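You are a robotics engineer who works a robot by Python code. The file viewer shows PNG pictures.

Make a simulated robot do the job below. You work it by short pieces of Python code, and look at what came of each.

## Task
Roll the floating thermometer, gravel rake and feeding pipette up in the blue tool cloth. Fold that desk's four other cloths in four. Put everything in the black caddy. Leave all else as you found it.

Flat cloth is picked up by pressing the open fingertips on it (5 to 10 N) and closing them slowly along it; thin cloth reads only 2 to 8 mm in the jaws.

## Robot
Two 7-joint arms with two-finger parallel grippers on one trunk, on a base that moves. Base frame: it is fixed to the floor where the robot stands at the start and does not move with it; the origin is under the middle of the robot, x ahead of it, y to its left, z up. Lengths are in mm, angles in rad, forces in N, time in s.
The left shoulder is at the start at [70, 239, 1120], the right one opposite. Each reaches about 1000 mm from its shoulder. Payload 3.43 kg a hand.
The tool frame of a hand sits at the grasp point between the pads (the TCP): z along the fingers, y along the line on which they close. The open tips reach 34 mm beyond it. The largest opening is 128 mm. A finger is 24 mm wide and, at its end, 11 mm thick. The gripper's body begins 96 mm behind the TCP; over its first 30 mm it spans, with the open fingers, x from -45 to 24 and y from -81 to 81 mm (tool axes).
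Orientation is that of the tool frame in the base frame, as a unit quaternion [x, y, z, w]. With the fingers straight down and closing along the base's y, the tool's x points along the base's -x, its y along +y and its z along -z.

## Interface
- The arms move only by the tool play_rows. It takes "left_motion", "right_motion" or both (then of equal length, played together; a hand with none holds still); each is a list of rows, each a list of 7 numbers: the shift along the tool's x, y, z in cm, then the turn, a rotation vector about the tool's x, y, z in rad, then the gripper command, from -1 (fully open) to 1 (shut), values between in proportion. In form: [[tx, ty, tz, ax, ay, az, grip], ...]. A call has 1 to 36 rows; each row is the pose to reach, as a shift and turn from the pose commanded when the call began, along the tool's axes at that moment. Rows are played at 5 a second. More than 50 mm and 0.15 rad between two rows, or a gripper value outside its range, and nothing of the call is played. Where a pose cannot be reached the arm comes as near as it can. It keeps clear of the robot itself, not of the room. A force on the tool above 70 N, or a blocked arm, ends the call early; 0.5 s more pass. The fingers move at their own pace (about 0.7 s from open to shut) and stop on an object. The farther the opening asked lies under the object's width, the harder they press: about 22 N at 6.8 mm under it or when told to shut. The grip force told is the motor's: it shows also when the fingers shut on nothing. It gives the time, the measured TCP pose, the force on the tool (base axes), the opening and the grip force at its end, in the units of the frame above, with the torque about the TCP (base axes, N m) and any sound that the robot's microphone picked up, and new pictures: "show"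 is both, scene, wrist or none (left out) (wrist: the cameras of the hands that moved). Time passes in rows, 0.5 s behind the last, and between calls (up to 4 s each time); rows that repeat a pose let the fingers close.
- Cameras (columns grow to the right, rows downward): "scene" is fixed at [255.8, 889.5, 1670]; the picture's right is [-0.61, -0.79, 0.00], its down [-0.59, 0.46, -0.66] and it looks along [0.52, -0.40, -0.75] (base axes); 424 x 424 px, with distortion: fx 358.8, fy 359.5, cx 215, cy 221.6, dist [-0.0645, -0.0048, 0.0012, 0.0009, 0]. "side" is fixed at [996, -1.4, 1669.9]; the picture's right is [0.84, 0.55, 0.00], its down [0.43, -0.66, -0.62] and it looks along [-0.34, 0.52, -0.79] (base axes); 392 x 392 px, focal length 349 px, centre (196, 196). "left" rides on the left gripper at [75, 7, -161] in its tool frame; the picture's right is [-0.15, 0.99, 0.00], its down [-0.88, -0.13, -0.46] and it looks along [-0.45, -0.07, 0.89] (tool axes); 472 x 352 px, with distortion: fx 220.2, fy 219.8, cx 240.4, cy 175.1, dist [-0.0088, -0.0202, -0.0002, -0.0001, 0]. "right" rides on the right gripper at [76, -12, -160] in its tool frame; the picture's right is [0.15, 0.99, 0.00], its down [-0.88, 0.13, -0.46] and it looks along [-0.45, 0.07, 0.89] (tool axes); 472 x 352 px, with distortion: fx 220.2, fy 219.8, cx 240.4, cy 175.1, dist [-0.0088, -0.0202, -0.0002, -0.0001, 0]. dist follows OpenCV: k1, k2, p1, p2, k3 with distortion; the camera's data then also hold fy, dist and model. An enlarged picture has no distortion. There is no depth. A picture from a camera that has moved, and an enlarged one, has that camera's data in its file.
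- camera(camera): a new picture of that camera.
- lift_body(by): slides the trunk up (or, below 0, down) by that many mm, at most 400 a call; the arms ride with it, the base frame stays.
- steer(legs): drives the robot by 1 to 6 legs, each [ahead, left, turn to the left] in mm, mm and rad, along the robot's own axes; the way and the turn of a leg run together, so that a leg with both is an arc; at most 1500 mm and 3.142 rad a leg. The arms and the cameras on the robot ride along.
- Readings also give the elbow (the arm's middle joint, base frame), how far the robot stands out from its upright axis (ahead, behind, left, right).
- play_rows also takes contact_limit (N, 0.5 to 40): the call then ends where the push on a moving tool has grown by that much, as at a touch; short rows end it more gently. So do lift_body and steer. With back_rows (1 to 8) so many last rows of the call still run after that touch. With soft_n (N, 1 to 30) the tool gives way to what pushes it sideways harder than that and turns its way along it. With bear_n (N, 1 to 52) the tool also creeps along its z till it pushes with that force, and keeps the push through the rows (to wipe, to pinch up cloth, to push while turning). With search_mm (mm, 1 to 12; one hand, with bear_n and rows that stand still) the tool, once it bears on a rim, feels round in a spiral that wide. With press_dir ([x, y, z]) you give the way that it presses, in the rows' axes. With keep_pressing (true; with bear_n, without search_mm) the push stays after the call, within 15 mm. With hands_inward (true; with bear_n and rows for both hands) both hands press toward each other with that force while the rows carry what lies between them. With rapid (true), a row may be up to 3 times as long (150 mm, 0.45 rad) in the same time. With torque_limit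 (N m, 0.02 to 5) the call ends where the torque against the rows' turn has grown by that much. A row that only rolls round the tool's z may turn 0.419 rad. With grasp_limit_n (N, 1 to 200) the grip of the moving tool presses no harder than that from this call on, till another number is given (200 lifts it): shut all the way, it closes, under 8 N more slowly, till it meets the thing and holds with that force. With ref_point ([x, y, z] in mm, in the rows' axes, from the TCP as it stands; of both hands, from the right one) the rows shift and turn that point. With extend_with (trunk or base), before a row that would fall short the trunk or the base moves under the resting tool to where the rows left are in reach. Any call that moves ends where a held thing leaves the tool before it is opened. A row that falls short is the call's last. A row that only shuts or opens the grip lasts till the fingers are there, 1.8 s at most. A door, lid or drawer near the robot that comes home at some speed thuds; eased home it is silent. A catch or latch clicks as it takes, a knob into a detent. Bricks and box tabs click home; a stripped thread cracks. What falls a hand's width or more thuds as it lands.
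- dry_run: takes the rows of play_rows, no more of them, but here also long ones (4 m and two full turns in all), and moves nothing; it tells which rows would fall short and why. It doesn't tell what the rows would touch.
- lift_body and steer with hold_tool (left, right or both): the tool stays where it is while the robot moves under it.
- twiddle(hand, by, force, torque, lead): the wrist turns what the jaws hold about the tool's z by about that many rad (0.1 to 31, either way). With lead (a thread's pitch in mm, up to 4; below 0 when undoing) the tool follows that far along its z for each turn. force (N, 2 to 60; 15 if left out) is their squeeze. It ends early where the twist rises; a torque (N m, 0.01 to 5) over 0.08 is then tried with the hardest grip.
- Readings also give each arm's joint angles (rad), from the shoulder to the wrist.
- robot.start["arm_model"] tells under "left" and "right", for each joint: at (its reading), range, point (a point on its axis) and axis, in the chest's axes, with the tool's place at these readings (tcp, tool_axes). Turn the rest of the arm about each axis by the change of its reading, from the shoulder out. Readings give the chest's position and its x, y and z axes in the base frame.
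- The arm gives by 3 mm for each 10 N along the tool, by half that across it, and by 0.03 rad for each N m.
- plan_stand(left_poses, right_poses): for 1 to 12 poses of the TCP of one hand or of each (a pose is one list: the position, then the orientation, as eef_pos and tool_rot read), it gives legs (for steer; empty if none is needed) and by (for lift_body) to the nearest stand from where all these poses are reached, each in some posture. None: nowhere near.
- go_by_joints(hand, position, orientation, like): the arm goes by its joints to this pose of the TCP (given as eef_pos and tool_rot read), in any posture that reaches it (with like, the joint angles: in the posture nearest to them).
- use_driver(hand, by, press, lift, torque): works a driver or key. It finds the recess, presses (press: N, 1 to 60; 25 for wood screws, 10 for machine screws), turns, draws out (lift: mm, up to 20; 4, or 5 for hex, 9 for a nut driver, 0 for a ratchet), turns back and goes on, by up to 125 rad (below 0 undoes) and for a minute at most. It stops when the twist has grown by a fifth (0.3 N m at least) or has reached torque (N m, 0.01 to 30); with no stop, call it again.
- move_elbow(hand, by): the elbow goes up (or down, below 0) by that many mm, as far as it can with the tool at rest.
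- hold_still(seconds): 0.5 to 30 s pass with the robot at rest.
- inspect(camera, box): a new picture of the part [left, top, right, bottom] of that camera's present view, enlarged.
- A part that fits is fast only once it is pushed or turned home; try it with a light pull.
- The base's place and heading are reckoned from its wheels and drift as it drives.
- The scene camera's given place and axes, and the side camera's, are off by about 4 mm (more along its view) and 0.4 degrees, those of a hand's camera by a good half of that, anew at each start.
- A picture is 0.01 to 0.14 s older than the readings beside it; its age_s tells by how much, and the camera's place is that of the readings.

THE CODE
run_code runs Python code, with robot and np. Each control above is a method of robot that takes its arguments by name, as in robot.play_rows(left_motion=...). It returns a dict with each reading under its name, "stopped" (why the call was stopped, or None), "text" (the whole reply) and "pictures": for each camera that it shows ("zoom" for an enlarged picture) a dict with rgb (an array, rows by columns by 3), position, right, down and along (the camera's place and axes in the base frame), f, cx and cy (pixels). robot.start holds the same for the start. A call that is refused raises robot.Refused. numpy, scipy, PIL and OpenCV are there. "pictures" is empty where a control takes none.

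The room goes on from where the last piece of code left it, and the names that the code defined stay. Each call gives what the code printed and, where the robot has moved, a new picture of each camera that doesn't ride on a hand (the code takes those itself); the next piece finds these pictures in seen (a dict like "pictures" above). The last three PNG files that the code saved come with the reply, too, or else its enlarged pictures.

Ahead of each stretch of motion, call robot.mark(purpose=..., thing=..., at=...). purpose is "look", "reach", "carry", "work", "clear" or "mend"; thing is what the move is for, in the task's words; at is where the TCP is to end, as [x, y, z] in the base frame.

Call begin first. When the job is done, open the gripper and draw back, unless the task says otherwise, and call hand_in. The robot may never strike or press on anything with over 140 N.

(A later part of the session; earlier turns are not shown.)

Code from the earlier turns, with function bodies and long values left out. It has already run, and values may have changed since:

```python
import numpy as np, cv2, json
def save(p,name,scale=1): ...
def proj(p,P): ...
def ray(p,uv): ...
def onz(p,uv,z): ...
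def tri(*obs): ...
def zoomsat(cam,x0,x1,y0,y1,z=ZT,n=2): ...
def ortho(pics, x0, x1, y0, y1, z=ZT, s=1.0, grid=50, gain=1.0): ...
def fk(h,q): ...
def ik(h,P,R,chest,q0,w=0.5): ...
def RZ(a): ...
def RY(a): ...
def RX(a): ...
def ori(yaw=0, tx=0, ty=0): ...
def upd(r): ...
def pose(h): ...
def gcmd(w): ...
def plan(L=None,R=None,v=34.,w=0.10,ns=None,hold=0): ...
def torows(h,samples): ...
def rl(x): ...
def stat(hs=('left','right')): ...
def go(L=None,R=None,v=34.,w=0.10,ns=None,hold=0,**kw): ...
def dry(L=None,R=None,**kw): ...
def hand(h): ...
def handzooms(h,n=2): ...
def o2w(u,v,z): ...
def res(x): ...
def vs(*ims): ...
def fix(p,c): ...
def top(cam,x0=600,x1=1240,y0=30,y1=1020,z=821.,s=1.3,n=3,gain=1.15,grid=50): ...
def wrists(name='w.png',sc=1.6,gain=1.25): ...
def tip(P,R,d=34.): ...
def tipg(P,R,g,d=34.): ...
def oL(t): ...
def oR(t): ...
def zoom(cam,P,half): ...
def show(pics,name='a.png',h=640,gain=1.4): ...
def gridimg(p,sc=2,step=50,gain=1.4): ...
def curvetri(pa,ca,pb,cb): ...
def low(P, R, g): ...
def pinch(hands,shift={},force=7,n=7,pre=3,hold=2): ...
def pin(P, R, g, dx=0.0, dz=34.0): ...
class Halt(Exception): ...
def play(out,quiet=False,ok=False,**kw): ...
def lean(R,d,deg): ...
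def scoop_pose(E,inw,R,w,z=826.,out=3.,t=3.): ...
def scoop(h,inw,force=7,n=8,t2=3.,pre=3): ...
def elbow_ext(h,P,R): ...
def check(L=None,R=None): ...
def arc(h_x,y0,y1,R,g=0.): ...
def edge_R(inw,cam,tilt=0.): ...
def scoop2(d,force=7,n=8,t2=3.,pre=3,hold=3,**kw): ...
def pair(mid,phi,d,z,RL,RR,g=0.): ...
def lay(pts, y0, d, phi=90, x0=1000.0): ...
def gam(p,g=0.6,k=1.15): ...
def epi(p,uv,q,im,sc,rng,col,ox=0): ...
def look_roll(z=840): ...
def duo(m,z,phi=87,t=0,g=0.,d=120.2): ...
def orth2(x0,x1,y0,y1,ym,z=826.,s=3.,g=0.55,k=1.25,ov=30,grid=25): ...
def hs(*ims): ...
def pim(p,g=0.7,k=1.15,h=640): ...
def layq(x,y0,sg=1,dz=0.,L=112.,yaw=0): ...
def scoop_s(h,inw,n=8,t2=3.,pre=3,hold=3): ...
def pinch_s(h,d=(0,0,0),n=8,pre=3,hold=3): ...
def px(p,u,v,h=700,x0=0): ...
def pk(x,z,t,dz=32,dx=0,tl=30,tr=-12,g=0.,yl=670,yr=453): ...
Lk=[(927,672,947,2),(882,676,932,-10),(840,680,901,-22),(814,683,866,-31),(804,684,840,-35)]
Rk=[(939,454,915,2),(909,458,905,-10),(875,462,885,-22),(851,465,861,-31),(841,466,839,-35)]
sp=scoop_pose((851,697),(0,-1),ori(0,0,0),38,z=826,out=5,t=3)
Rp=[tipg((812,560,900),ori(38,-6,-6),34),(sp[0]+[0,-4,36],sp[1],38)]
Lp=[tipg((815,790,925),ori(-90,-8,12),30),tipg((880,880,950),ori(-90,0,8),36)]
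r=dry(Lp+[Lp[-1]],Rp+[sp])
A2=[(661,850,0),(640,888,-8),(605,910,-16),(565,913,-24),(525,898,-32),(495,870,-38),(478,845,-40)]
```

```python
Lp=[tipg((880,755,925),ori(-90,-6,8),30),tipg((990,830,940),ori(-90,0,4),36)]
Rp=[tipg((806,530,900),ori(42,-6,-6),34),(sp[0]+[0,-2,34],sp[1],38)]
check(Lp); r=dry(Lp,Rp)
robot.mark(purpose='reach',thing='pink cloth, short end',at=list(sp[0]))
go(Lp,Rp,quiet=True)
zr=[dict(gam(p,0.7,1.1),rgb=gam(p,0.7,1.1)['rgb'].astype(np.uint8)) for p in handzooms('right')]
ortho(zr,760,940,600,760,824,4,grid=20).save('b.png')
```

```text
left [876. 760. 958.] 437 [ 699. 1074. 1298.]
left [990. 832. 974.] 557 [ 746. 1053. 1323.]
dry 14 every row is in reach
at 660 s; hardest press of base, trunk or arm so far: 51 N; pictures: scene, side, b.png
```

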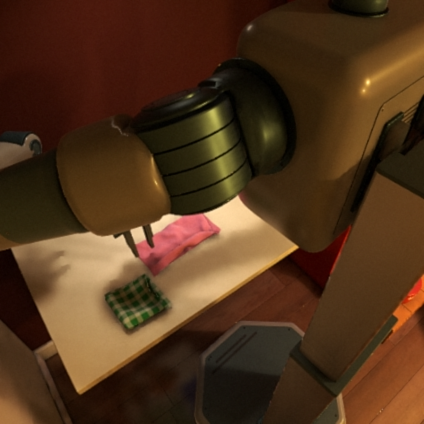

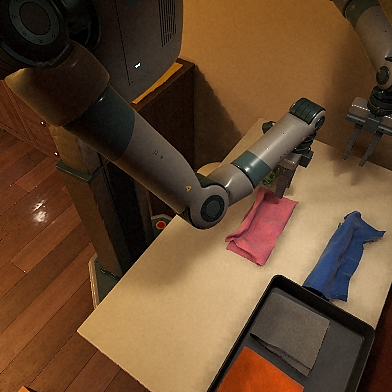

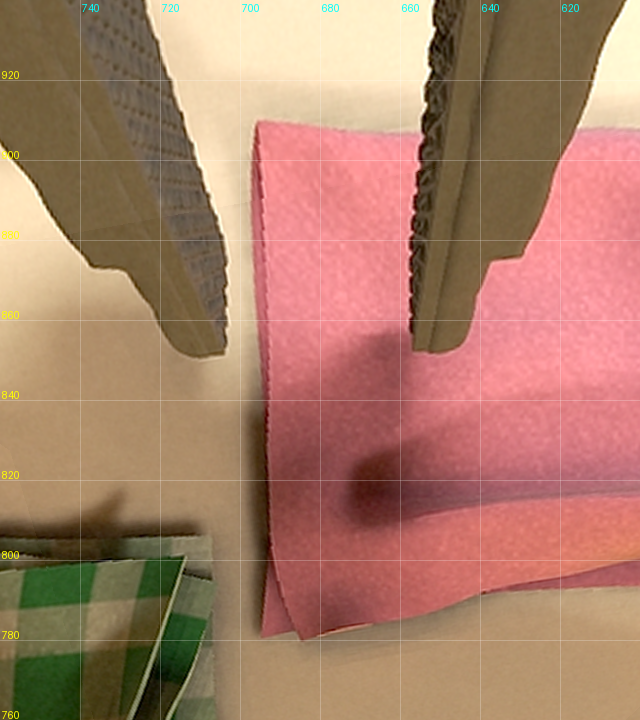

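```python
sp=scoop_pose((844,694.5),(0,-1),ori(0,0,0),40,z=826,out=5,t=3)
go(None,[(sp[0]+[0,0,10],sp[1],40),sp],ns=[2,2],quiet=True)
scoop('right',(0,-1),force=7,t2=3)
X=np.array([844,661,830.])
show([gam(zoom('right',X,80),0.6,1.1),gam(zoom('scene',X,30),0.7,1.05)],'c.png',h=640,gain=1.)
```

```text
right pos [844.1 666.7 855.6] z [ 0.   -0.09 -1.  ] F [-0.9, 3.1, 7.5] gap 10.8 gF 20.5 elb [741.0, 362.0, 1076.0] q [ 0.5  -0.16 -1.2   1.38  0.38 -1.79  1.31]
at 665 s; hardest press of base, trunk or arm so far: 51 N; pictures: scene, side, c.png
```

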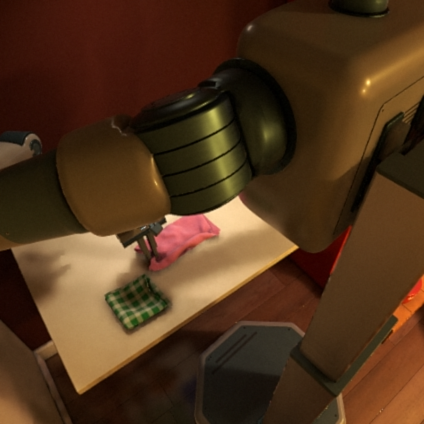

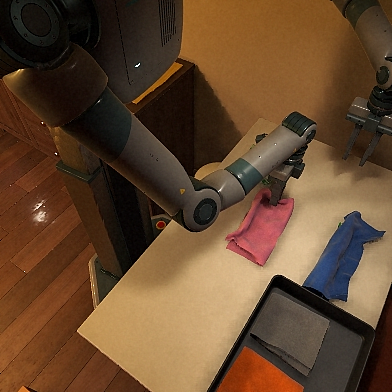

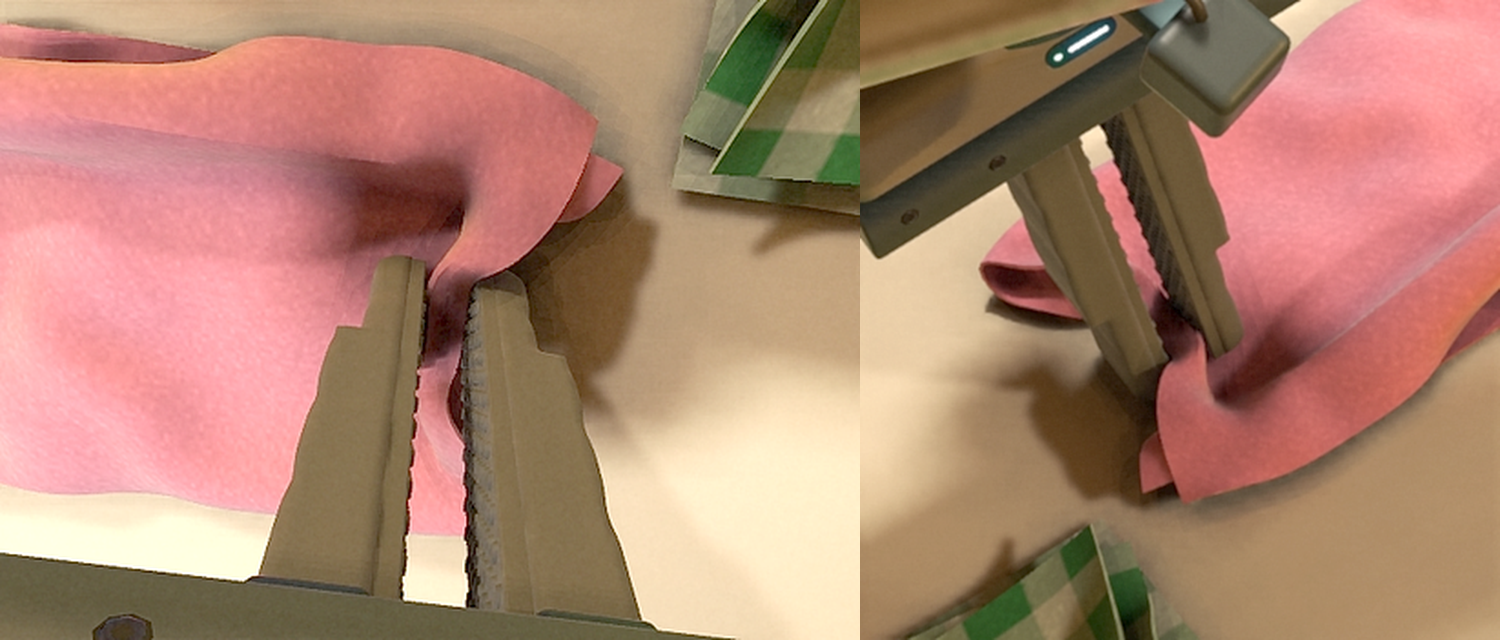

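```python
A2=[(845,659,852,0),(847,640,888,-8),(849,605,910,-16),(852,565,913,-24),(854,525,898,-32),(856,496,871,-38),(857,480,846,-40)]
robot.mark(purpose='work',thing='pink cloth, second fold',at=[857,458,872])
go(None,[tipg((x,y,z),ori(0,0,t),0) for x,y,z,t in A2],v=22,hold=1)
hs(top('side',740,980,380,640,z=828,s=2.8,grid=25),top('scene',740,980,380,640,z=828,s=2.8,gain=1.,grid=25)).save('a.png')
X=np.array([857,490,835.])
show([gam(zoom('right',X,110),0.6,1.1),gam(zoom('scene',X,34),0.7,1.05)],'c.png',h=640,gain=1.)
```

```text
right pos [856.1 457.  871.7] z [ 0.    0.63 -0.78] F [-1.9, -1.1, 0.9] gap 10.8 gF 20.5 elb [628.0, 54.0, 1064.0] q [ 0.12  0.53 -0.74  1.92  0.93 -1.11  0.8 ]
at 669 s; hardest press of base, trunk or arm so far: 51 N; pictures: scene, side, a.png, c.png
```

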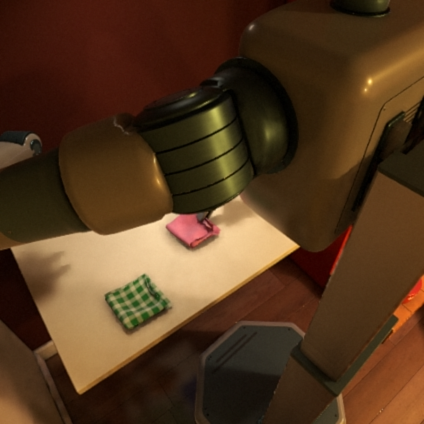

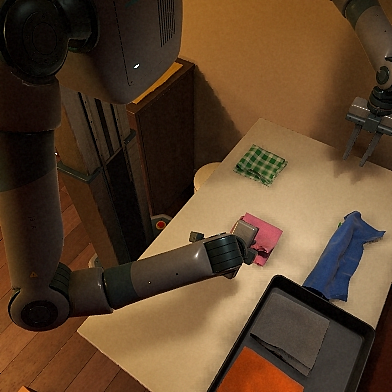

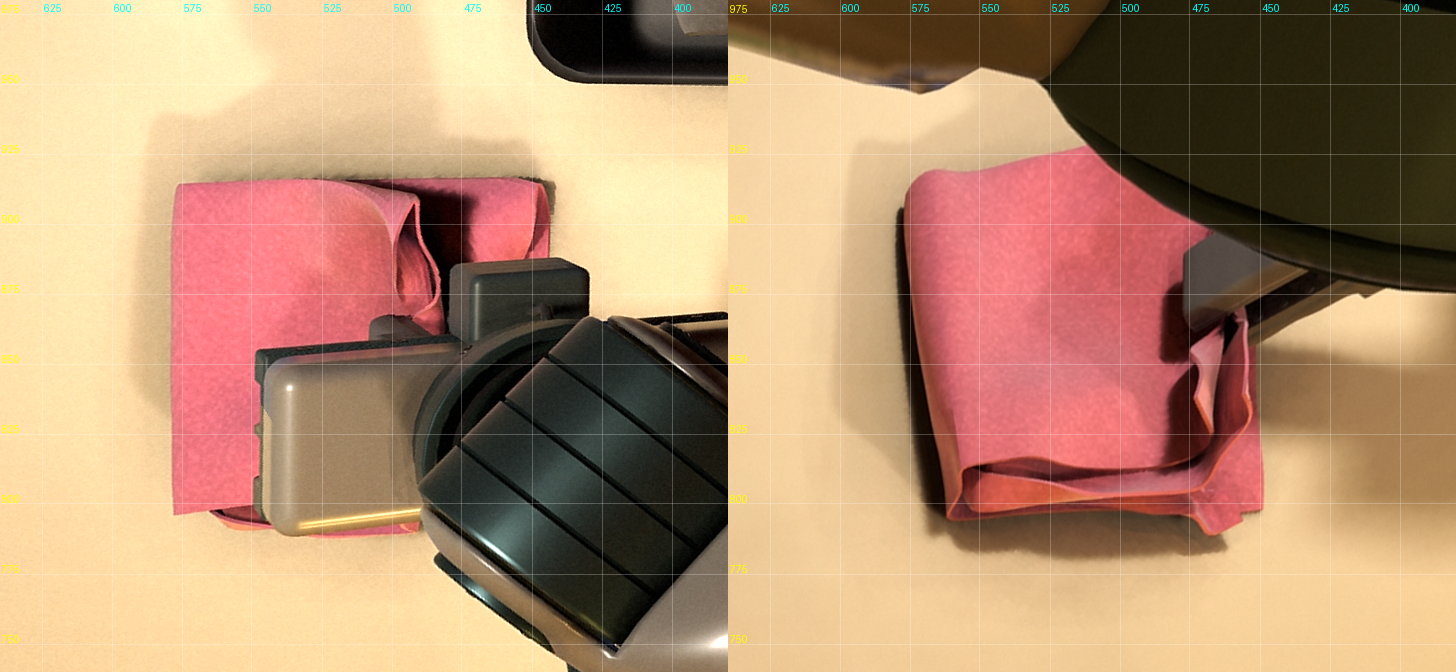

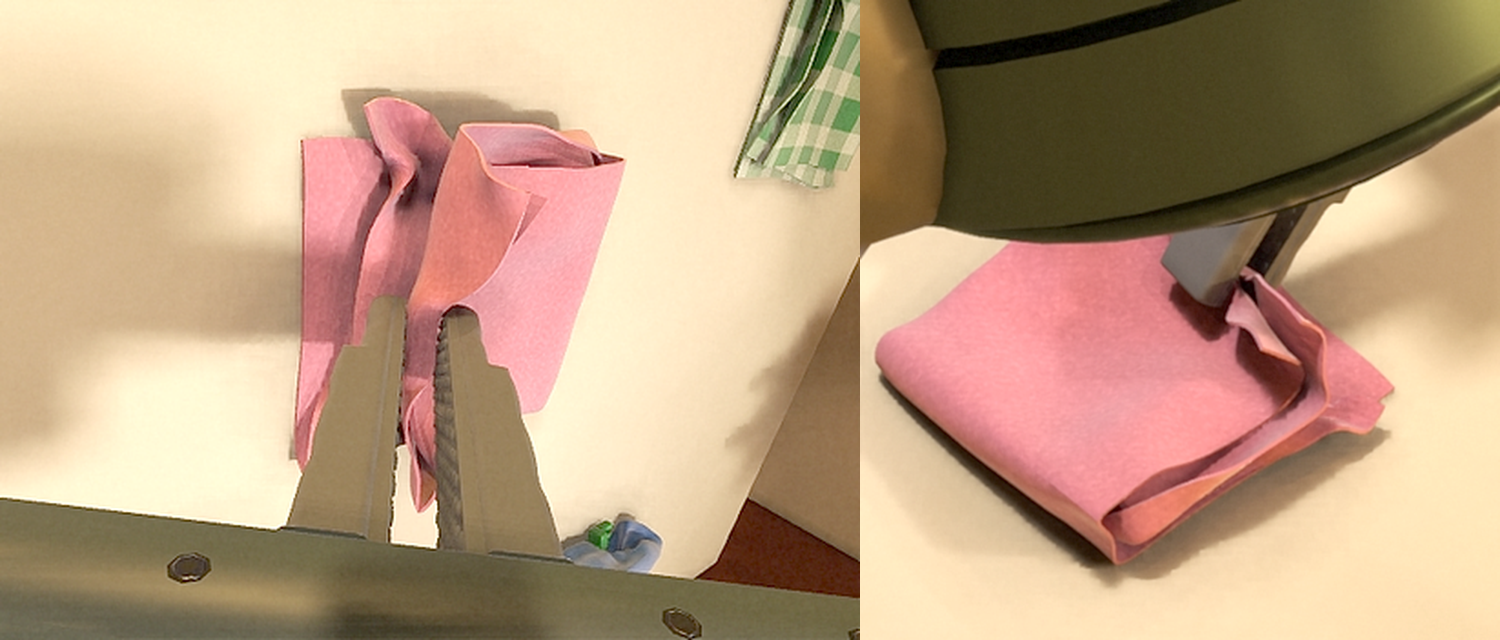

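```python
Rp=[tipg((857,477,846),ori(0,0,-40),20),tipg((857,455,843),ori(0,0,-28),20),tipg((857,424,839),ori(0,0,-14),20),tipg((868,412,880),ori(14,0,-8),26)]
go(None,Rp,ns=[3,3,3,3],hold=1)
hs(top('side',740,980,380,640,z=830,s=2.8,grid=25),top('scene',740,980,380,640,z=830,s=2.8,gain=1.,grid=25)).save('a.png')
X=np.array([857,490,835.])
show([gam(zoom('right',X,110),0.6,1.1),gam(zoom('scene',X,34),0.7,1.05)],'c.png',h=640,gain=1.)
```

```text
right pos [867.9 406.9 913.6] z [ 0.    0.14 -0.99] F [-1.7, -0.8, -0.9] gap 25.7 gF 0.1 elb [716.0, 75.1, 1085.0] q [ 0.37  0.51 -0.93  2.08  0.68 -1.7   0.93]
at 673 s; hardest press of base, trunk or arm so far: 51 N; pictures: scene, side, a.png, c.png
```

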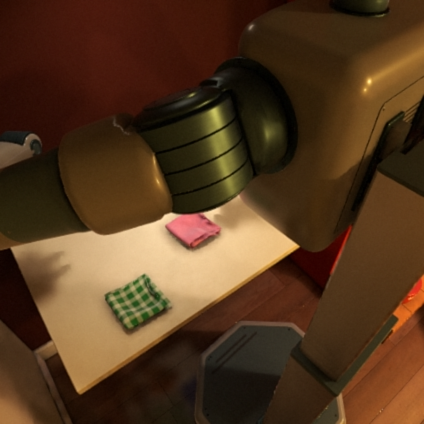

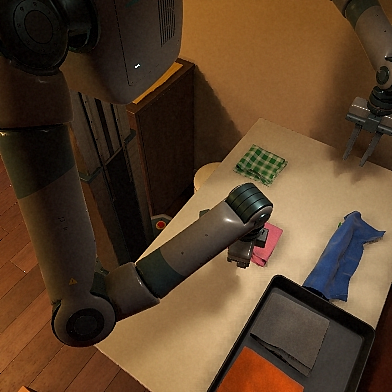

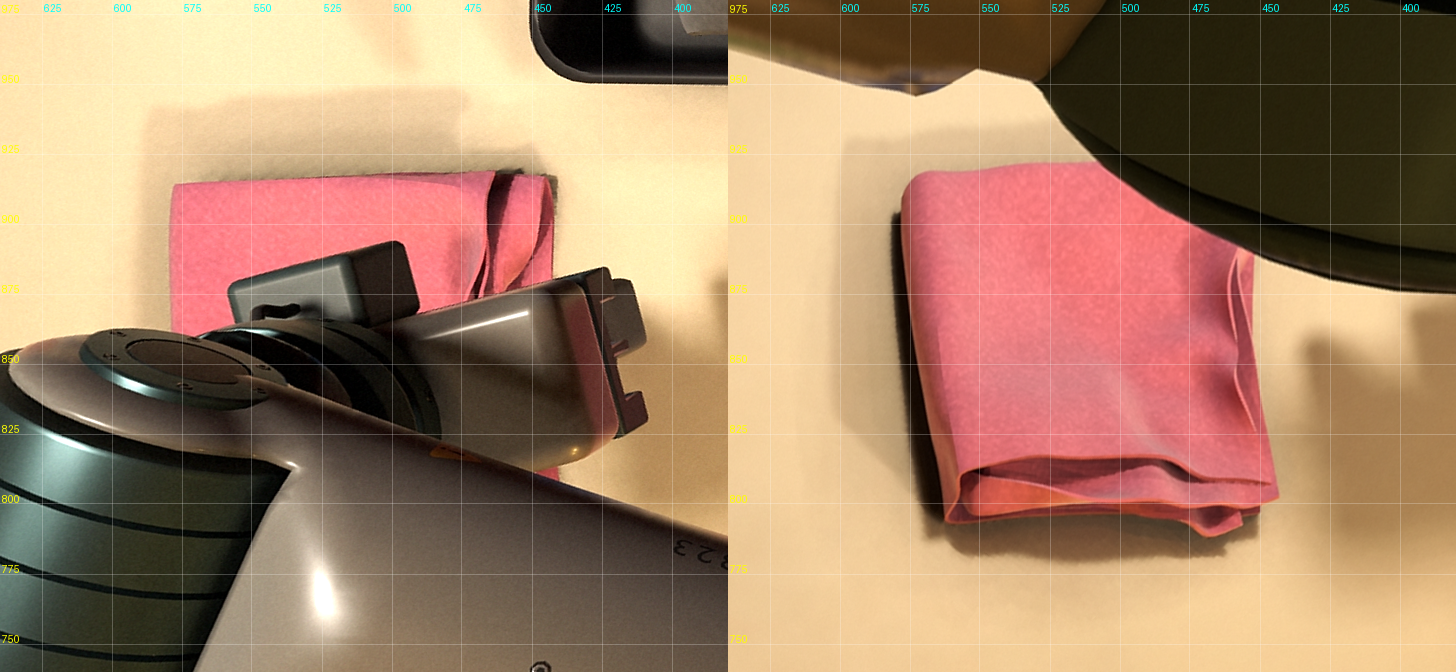

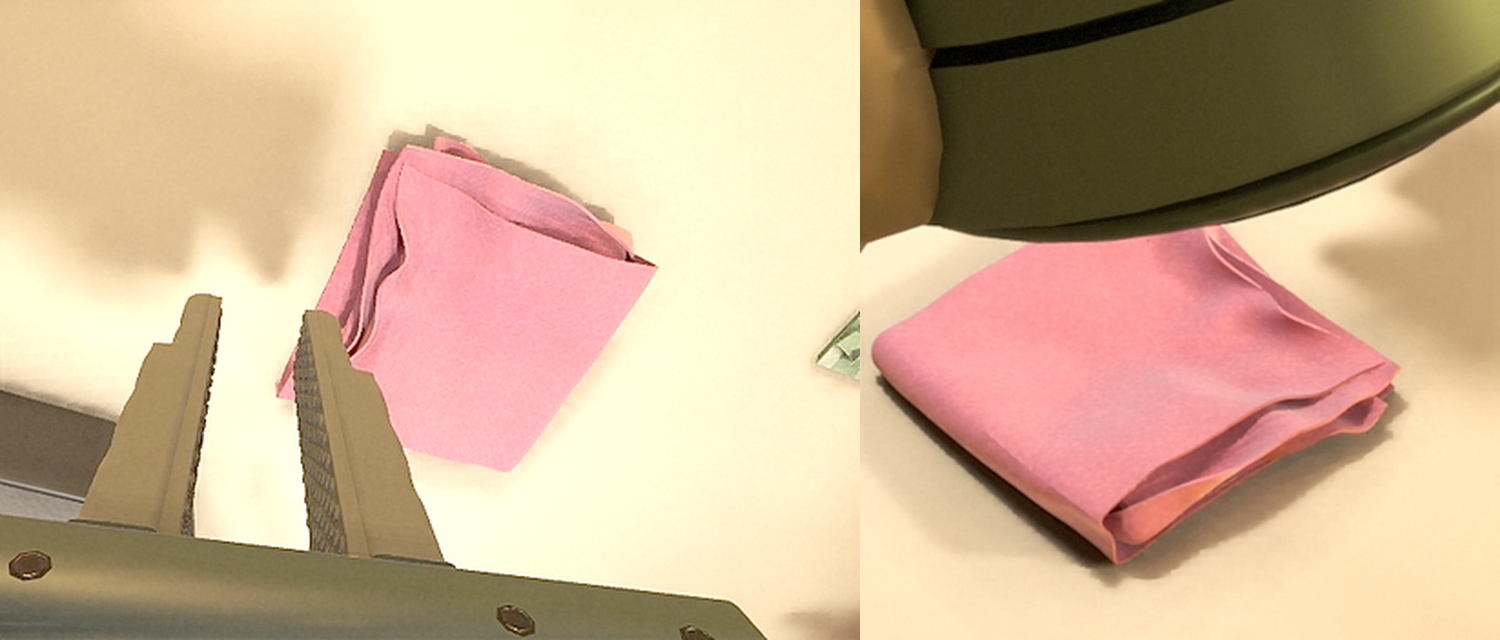

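```python
def qk(x,z,t,ym,tl,tr,d=95.,g=0.): return tipg((x,ym+d/2,z),ori(-90,t,tl),g),tipg((x,ym-d/2,z),ori(90,t,tr),g)
for ym in (195,215,235):
    print('ym',ym)
    P=[qk(1112,990,0,ym,20,8),qk(1112,945,-4,ym,20,8),qk(1070,885,-14,ym,20,8),qk(1022,856,-24,ym,20,8)]
    check([a for a,b in P],[b for a,b in P])
hs(top('side',930,1220,40,450,z=838,s=2.,grid=25)).save('a.png')
```

```text
ym 195
left [1112.  254. 1022.] 749 [ 885.  575. 1316.]
left [1110.  254.  977.] 748 [ 876.  578. 1286.]
left [1062.  254.  916.] 707 [ 857.  623. 1221.]
left [1008.  253.  885.] 670 [ 822.  644. 1165.]
right [1112.  152. 1024.] 601 [ 860.  -26. 1337.]
right [1110.  152.  979.] 599 [ 850.  -28. 1312.]
right [1062.  152.  918.] 551 [ 802.  -55. 1273.]
right [1008.  152.  887.] 505 [ 752.  -78. 1246.]
ym 215
left [1112.  274. 1022.] 739 [ 894.  604. 1313.]
left [1110.  274.  977.] 737 [ 884.  606. 1283.]
left [1062.  274.  916.] 697 [ 861.  646. 1218.]
left [1008.  273.  885.] 658 [ 825.  665. 1162.]
right [1112.  172. 1024.] 599 [ 868.  -16. 1335.]
right [1110.  172.  979.] 597 [ 857.  -17. 1308.]
right [1062.  172.  918.] 549 [ 811.  -44. 1267.]
right [1008.  172.  887.] 503 [ 761.  -67. 1238.]
ym 235
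left [1112.  294. 1022.] 730 [ 900.  630. 1311.]
left [1110.  294.  977.] 728 [ 890.  632. 1281.]
left [1062.  294.  916.] 686 [ 864.  668. 1217.]
left [1008.  293.  885.] 647 [ 826.  686. 1161.]
right [1112.  192. 1024.] 598 [ 876.   -5. 1332.]
right [1110.  192.  979.] 596 [ 865.   -6. 1305.]
right [1062.  192.  918.] 548 [ 819.  -33. 1262.]
right [1008.  192.  887.] 501 [ 769.  -56. 1231.]
at 673 s; hardest press of base, trunk or arm so far: 51 N; pictures: a.png
```

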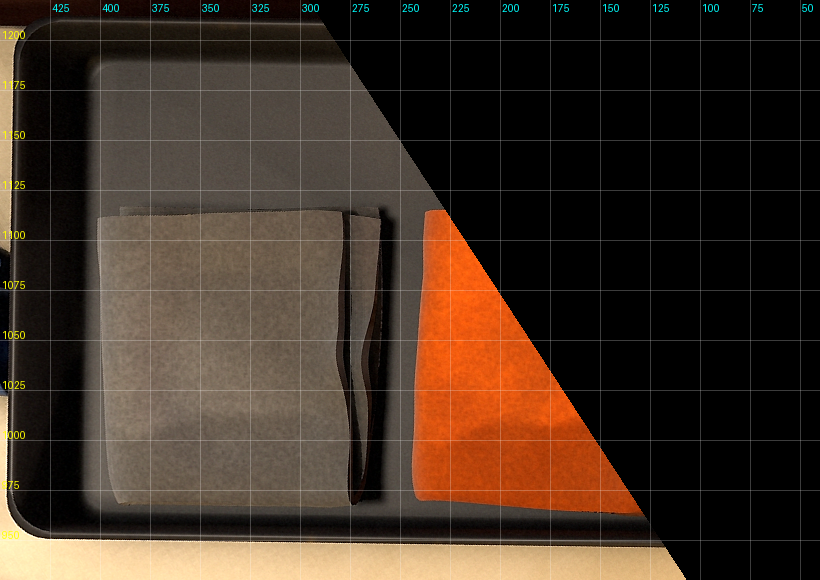

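```python
spL=scoop_pose((915,561),(-1,0),ori(-90,0,7),40,z=827,out=6,t=3)
spR=scoop_pose((918,468),(-1,0),ori(90,0,-3),40,z=827,out=6,t=3)
Lp=[tipg((940,680,915),ori(-90,0,7),40),(spL[0]+[0,3,44],spL[1],40)]
Rp=[tipg((886,440,890),ori(52,0,-5),34),(spR[0]+[0,-2,44],spR[1],40)]
r=dry(Lp+[spL],Rp+[spR])
robot.mark(purpose='reach',thing='pink cloth, folded',at=list((spL[0]+spR[0])/2))
go(Lp,Rp,quiet=True)
orth2(840,960,420,600,515,z=832,s=4.,g=0.7,k=1.1,grid=20).save('b.png')
wrists()
```

```text
dry 16 every row is in reach
at 677 s; hardest press of base, trunk or arm so far: 51 N; pictures: scene, side, b.png, w.png
```

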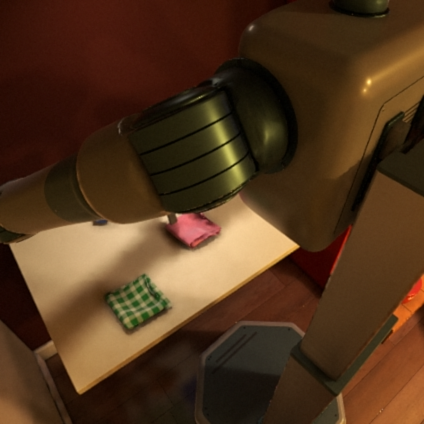

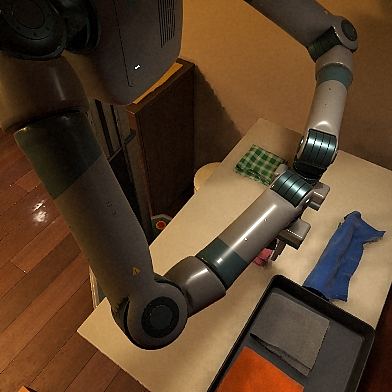

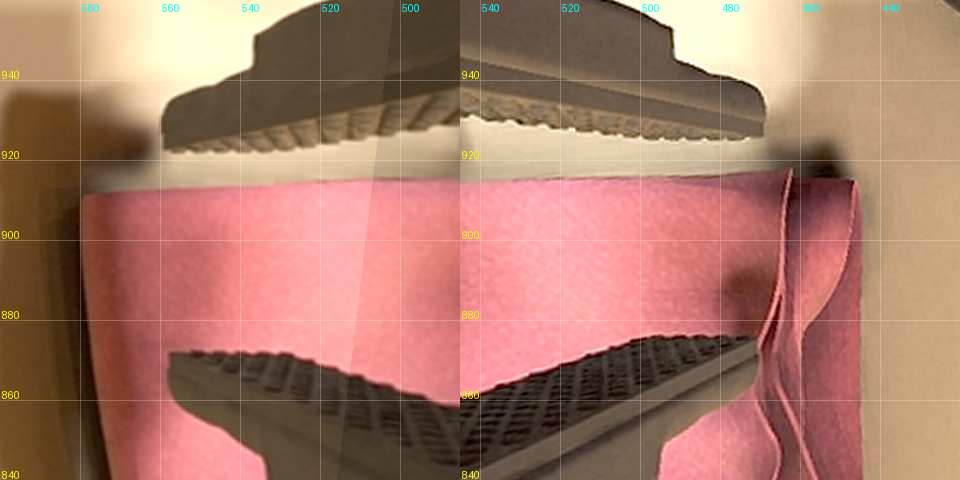

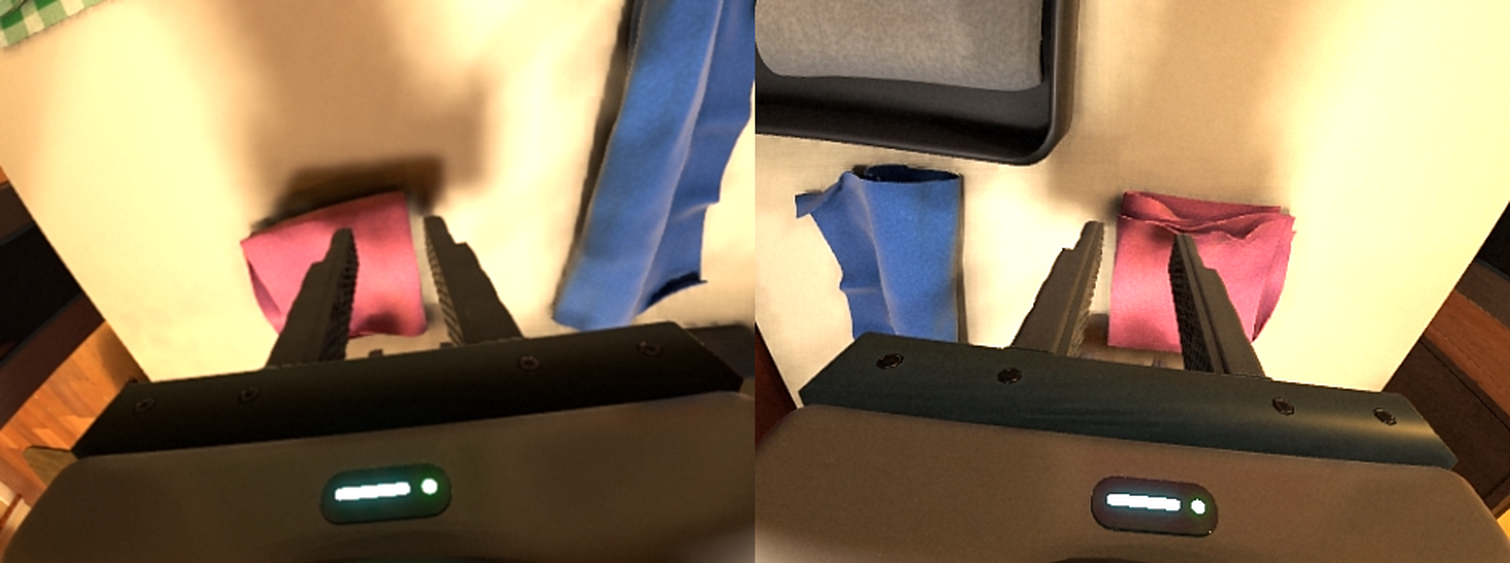

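```python
spL=scoop_pose((913,563),(-1,0),ori(-90,0,7),40,z=828,out=6,t=6)
spR=scoop_pose((917,472),(-1,0),ori(90,0,-4),40,z=828,out=6,t=6)
go([(spL[0]+[0,0,14],spL[1],40),spL],[(spR[0]+[0,0,14],spR[1],40),spR],ns=[2,2],quiet=True)
scoop2({'left':(-1,0),'right':(-1,0)},force=7,t2=2)
show([gam(zoom('left',(880,563,830),70),0.6,1.1),gam(zoom('right',(884,472,830),70),0.6,1.1)],'c.png',h=560,gain=1.)
```

```text
left pos [886.3 566.7 856.4] z [-0.14 -0.13 -0.98] F [1.2, -0.8, 7.7] gap 3.4 gF 22.4 elb [797.0, 900.0, 1182.0] q [ 0.89  0.43 -1.61  1.71  1.07 -1.27 -0.33]
right pos [890.9 471.  857.5] z [-0.13  0.07 -0.99] F [2.6, 1.0, 6.3] gap 4.7 gF 21.9 elb [810.0, 135.0, 1120.0] q [ 0.66  0.39 -1.3   1.72  0.88 -1.53 -0.26]
at 681 s; hardest press of base, trunk or arm so far: 51 N; pictures: scene, side, c.png
```

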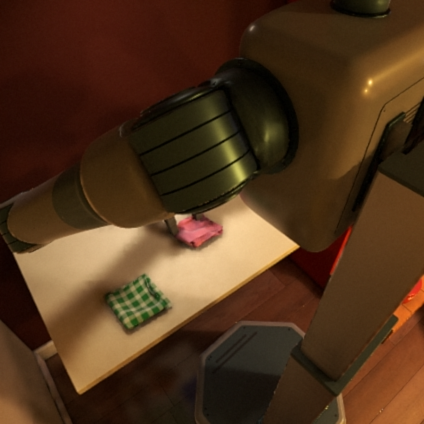

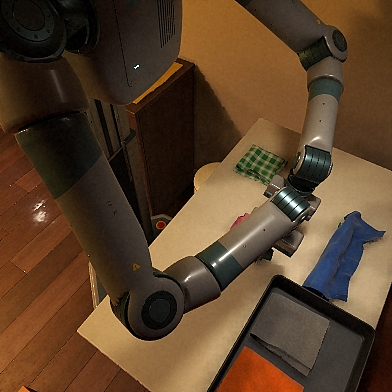

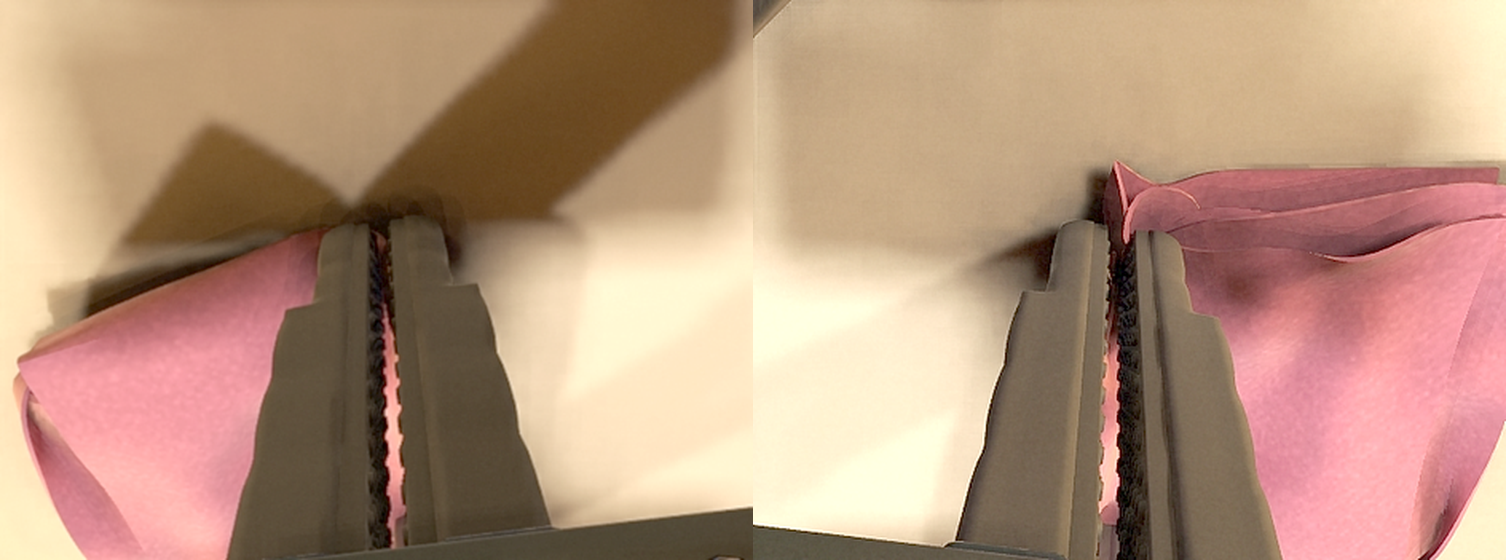

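```python
def qk(x,z,t,ym,tl,tr,d=91.,g=0.,dx=0.): return tipg((x-dx/2,ym+d/2,z),ori(-90,t,tl),g),tipg((x+dx/2,ym-d/2,z),ori(90,t,tr),g)
robot.mark(purpose='carry',thing='pink cloth, folded',at=[1005,207,885])
P=[qk(876,860,4,518,7,-4,dx=4),qk(868,925,0,514,8,-3,dx=3),qk(900,1000,0,470,10,-1,dx=2)]
go([a for a,b in P],[b for a,b in P],v=24,hold=1)
show([gam(zoom('left',(900,490,930),110),0.6,1.1),gam(zoom('right',(900,450,930),110),0.6,1.1)],'c.png',h=560,gain=1.)
show([gam(zoom('scene',(900,470,930),45),0.7,1.05)],'d.png',h=600,gain=1.)
```

```text
left pos [ 897.3  520.5 1029.9] z [ 0.   -0.17 -0.99] F [-0.2, -0.2, -2.2] gap 3.1 gF 21.7 elb [844.0, 894.0, 1247.0] q [ 1.08  0.41 -1.49  2.05  1.12 -1.5  -0.06]
right pos [ 900.5  423.4 1030.1] z [-0.    0.02 -1.  ] F [0.1, 0.8, -0.9] gap 4.7 gF 21.8 elb [871.0, 87.0, 1214.0] q [ 0.93  0.52 -1.31  2.14  1.06 -1.77  0.01]
at 684 s; hardest press of base, trunk or arm so far: 51 N; pictures: scene, side, c.png, d.png
```

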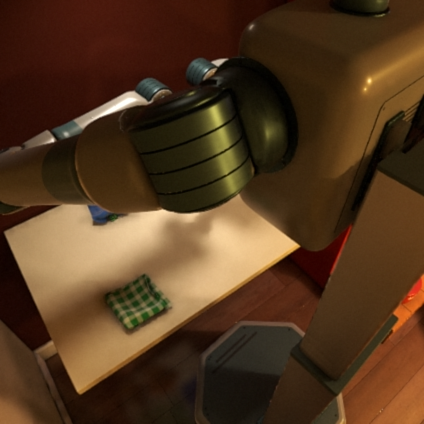

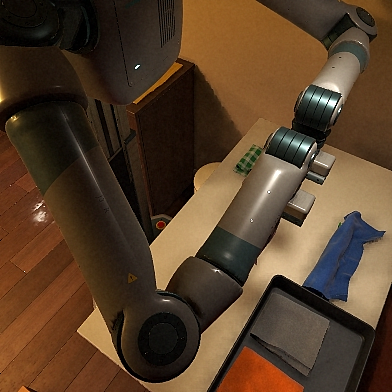

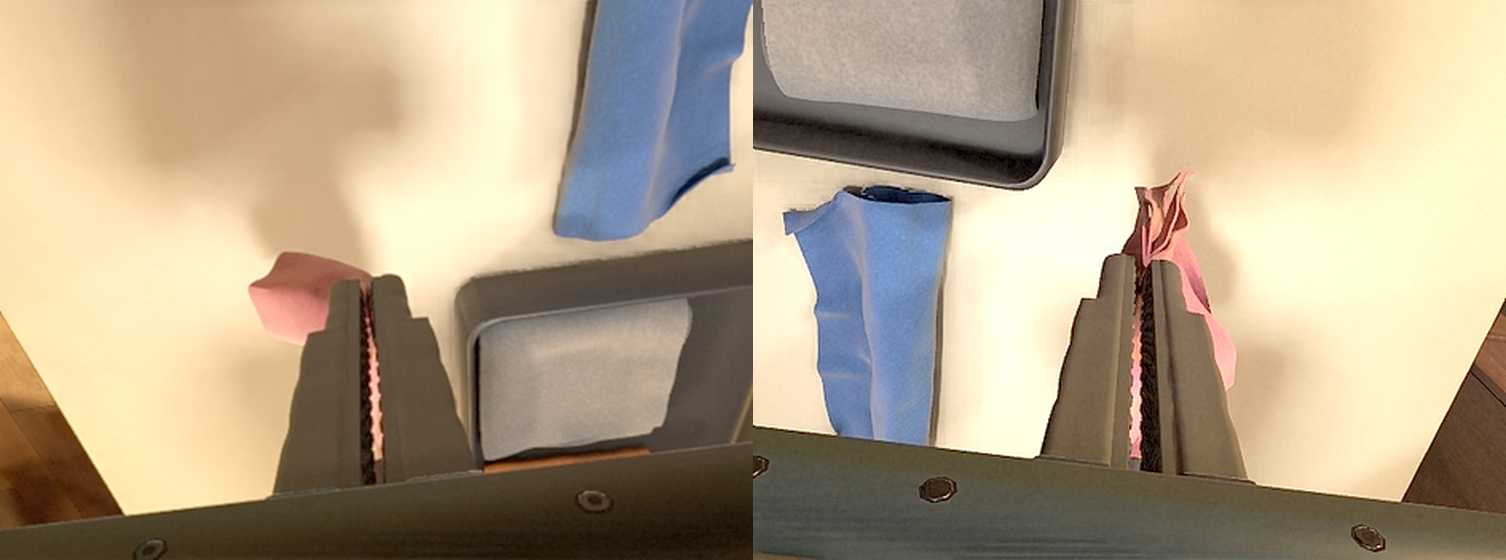

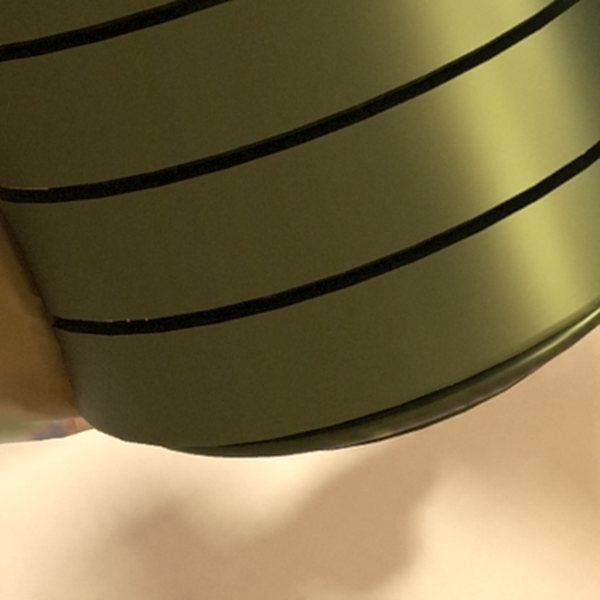

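```python
P=[qk(1010,1008,-10,340,14,3),qk(1100,1000,-24,232,18,6),qk(1120,968,-30,207,19,7)]
Lp=[a for a,b in P]; Rp=[b for a,b in P]
check(Lp,Rp); r=dry(Lp,Rp,v=28)
if 'every row' in r['text']:
    go(Lp,Rp,v=28,hold=1)
    show([gam(zoom('left',(1120,230,900),110),0.55,1.15),gam(zoom('right',(1120,190,900),110),0.55,1.15)],'c.png',h=560,gain=1.)
    wrists()
```

```text
left [1004.  394. 1040.] 562 [ 900.  781. 1290.]
left [1086.  287. 1030.] 644 [ 896.  676. 1274.]
left [1103.  262.  996.] 671 [ 877.  644. 1245.]
right [1004.  296. 1041.] 455 [ 865.  -13. 1312.]
right [1086.  190. 1031.] 488 [ 816.  -68. 1320.]
right [1103.  165.  997.] 504 [ 799.  -74. 1300.]
dry 13 every row is in reach
left pos [1103.2  261.8  995.9] z [ 0.5  -0.29 -0.82] F [-0.3, -0.7, -0.6] gap 3.1 gF 22.0 elb [870.0, 648.0, 1234.0] q [ 1.06 -0.18 -1.56  1.21  0.58 -1.09 -0.02]
right pos [1102.2  164.7  998.6] z [ 0.5  -0.11 -0.86] F [-0.4, 1.6, -2.0] gap 4.3 gF 22.3 elb [779.0, -72.0, 1274.0] q [ 0.87  0.98 -1.3   1.92  0.57 -1.25 -0.47]
at 688 s; hardest press of base, trunk or arm so far: 51 N; pictures: scene, side, c.png, w.png
```

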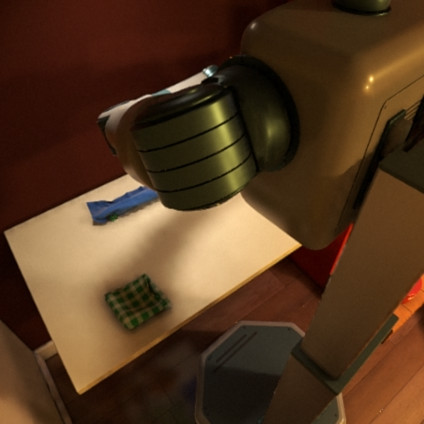

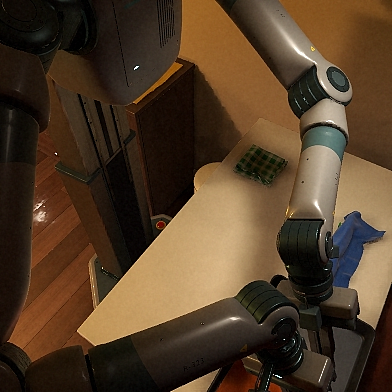

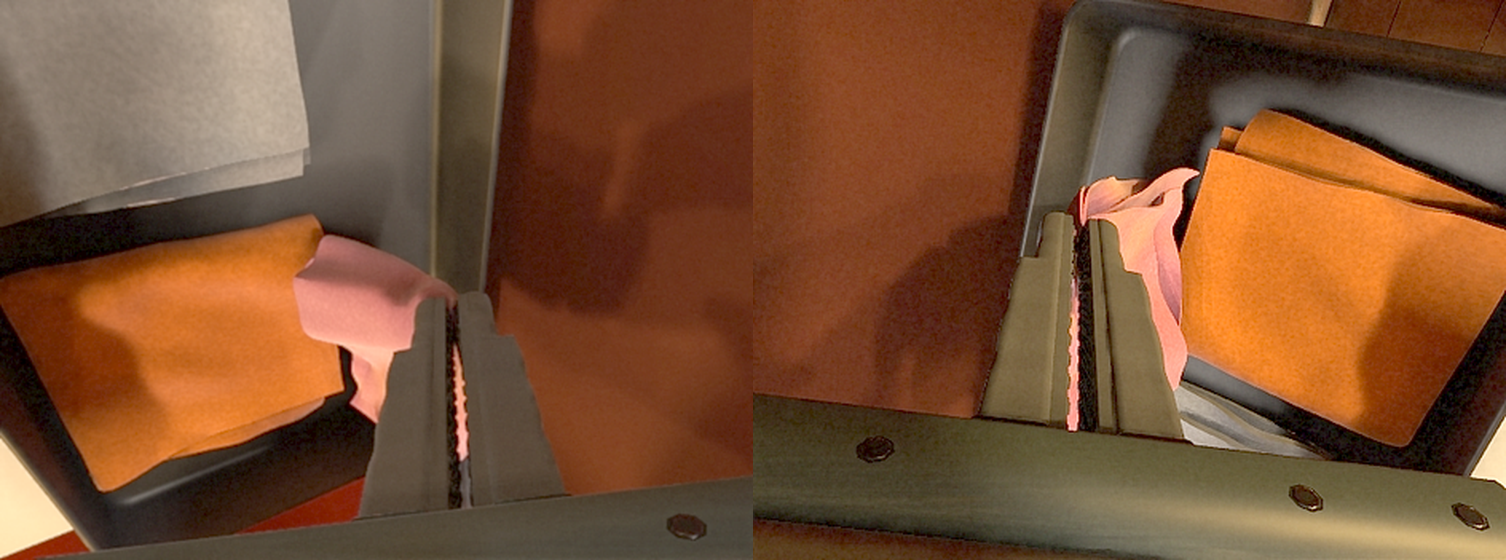

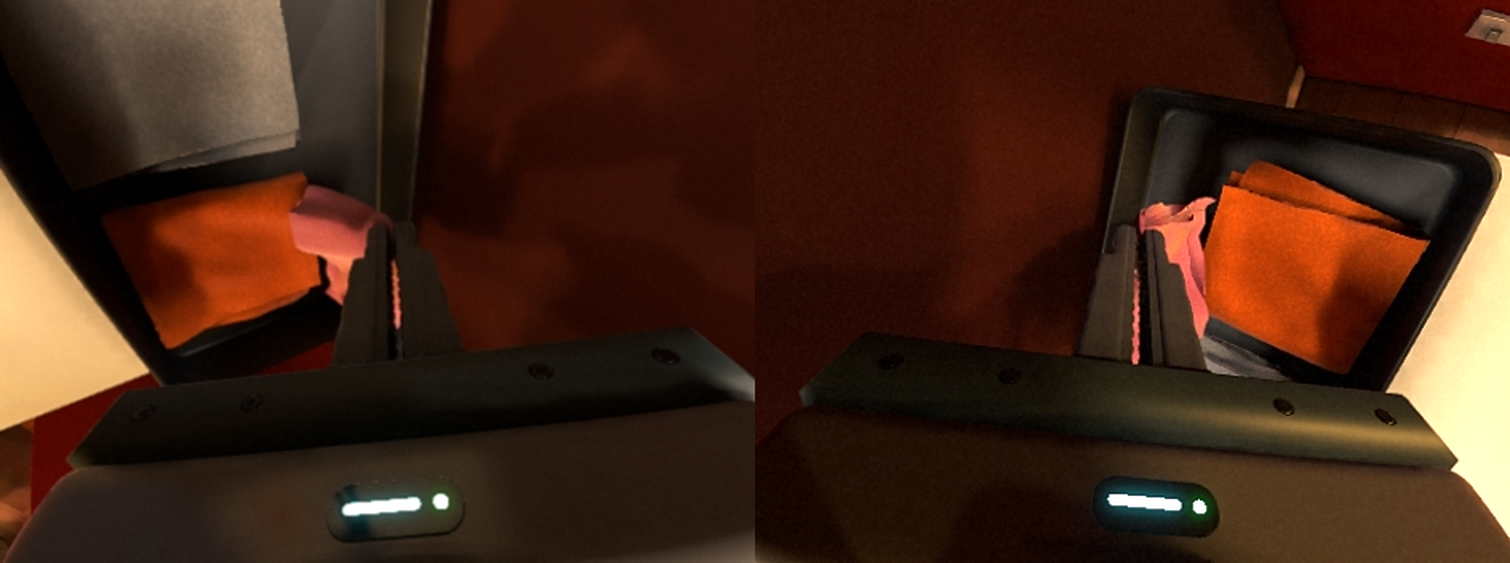

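```python
zl=zoom('left',(1120,230,900),110); zr=zoom('right',(1120,190,900),110)
W0=int(zl['rgb'].shape[1]*560/zl['rgb'].shape[0])
for uv in [(322,237),(295,280),(305,340),(350,400),(372,420)]:
    print('L',uv,[np.round(onz(zl,px(zl,*uv,h=560),z)) for z in (870,890)])
for uv in [(1198,172),(1183,200),(1187,355),(1178,385),(1140,180)]:
    print('R',uv,[np.round(onz(zr,px(zr,*uv,h=560,x0=W0),z)) for z in (870,890)])
a=zoom('side',(1120,207,900),60); show([gam(a,0.55,1.15)],'d.png',h=700,gain=1.)
```

```text
L (322, 237) [array([1105.,  245.,  870.]), array([1098.,  256.,  890.])]
L (295, 280) [array([1088.,  226.,  870.]), array([1083.,  239.,  890.])]
L (305, 340) [array([1087.,  188.,  870.]), array([1082.,  204.,  890.])]
L (350, 400) [array([1108.,  131.,  870.]), array([1101.,  152.,  890.])]
L (372, 420) [array([1121.,  106.,  870.]), array([1113.,  129.,  890.])]
R (1198, 172) [array([1109.,  133.,  870.]), array([1104.,  131.,  890.])]
R (1183, 200) [array([1113.,  148.,  870.]), array([1107.,  145.,  890.])]
R (1187, 355) [array([1087.,  228.,  870.]), array([1083.,  220.,  890.])]
R (1178, 385) [array([1087.,  248.,  870.]), array([1083.,  237.,  890.])]
R (1140, 180) [array([1139.,  145.,  870.]), array([1131.,  142.,  890.])]
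at 688 s; hardest press of base, trunk or arm so far: 51 N; pictures: d.png
```

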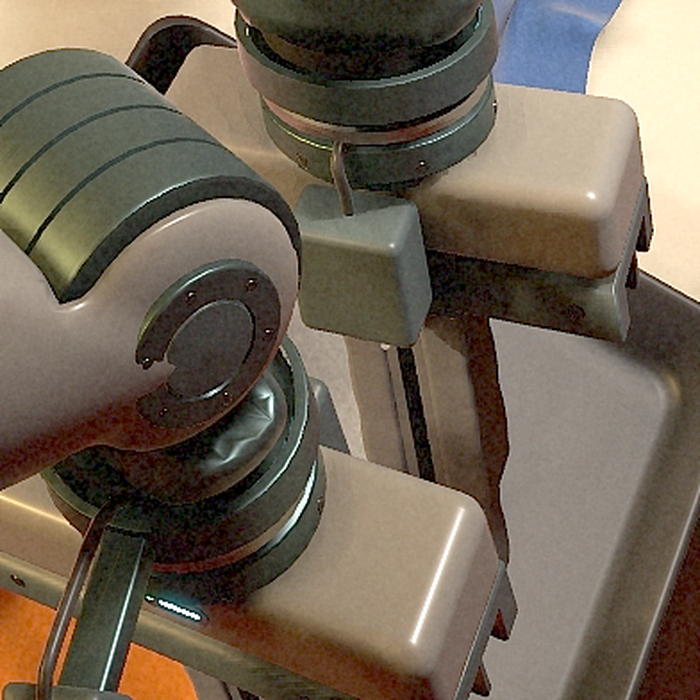

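```python
P=[qk(1156,955,-30,208,19,7),qk(1158,931,-30,208,19,7),qk(1118,922,-28,208,18,6),qk(1084,900,-26,208,17,5),qk(1050,873,-25,208,16,4),qk(1022,855,-24,208,16,4)]
Lp=[a for a,b in P]; Rp=[b for a,b in P]
check(Lp[:2],Rp[-2:]); r=dry(Lp,Rp,v=20)
if 'every row' in r['text']:
    go(Lp,Rp,v=20,hold=1)
    show([gam(zoom('left',(1060,230,850),110),0.55,1.15),gam(zoom('right',(1060,190,850),110),0.55,1.15)],'c.png',h=560,gain=1.)
    a=zoom('side',(1070,207,860),60); show([gam(a,0.55,1.15)],'d.png',h=700,gain=1.)
```

```text
left [1139.  263.  983.] 700 [ 876.  626. 1250.]
left [1141.  263.  959.] 711 [ 867.  617. 1238.]
right [1036.  165.  904.] 510 [ 766.  -78. 1255.]
right [1008.  165.  886.] 503 [ 753.  -82. 1246.]
dry 13 every row is in reach
left pos [1008.3  262.4  884.8] z [ 0.41 -0.25 -0.88] F [0.5, -1.2, -0.7] gap 3.1 gF 22.0 elb [826.0, 643.0, 1171.0] q [ 0.88 -0.18 -1.66  1.22  0.48 -1.09  0.03]
right pos [1008.5  164.4  885.9] z [ 0.41 -0.07 -0.91] F [0.1, 1.7, -0.6] gap 4.3 gF 22.1 elb [737.0, -78.0, 1236.0] q [ 0.66  0.99 -1.35  1.91  0.45 -1.12 -0.33]
at 691 s; hardest press of base, trunk or arm so far: 51 N; pictures: scene, side, c.png, d.png
```

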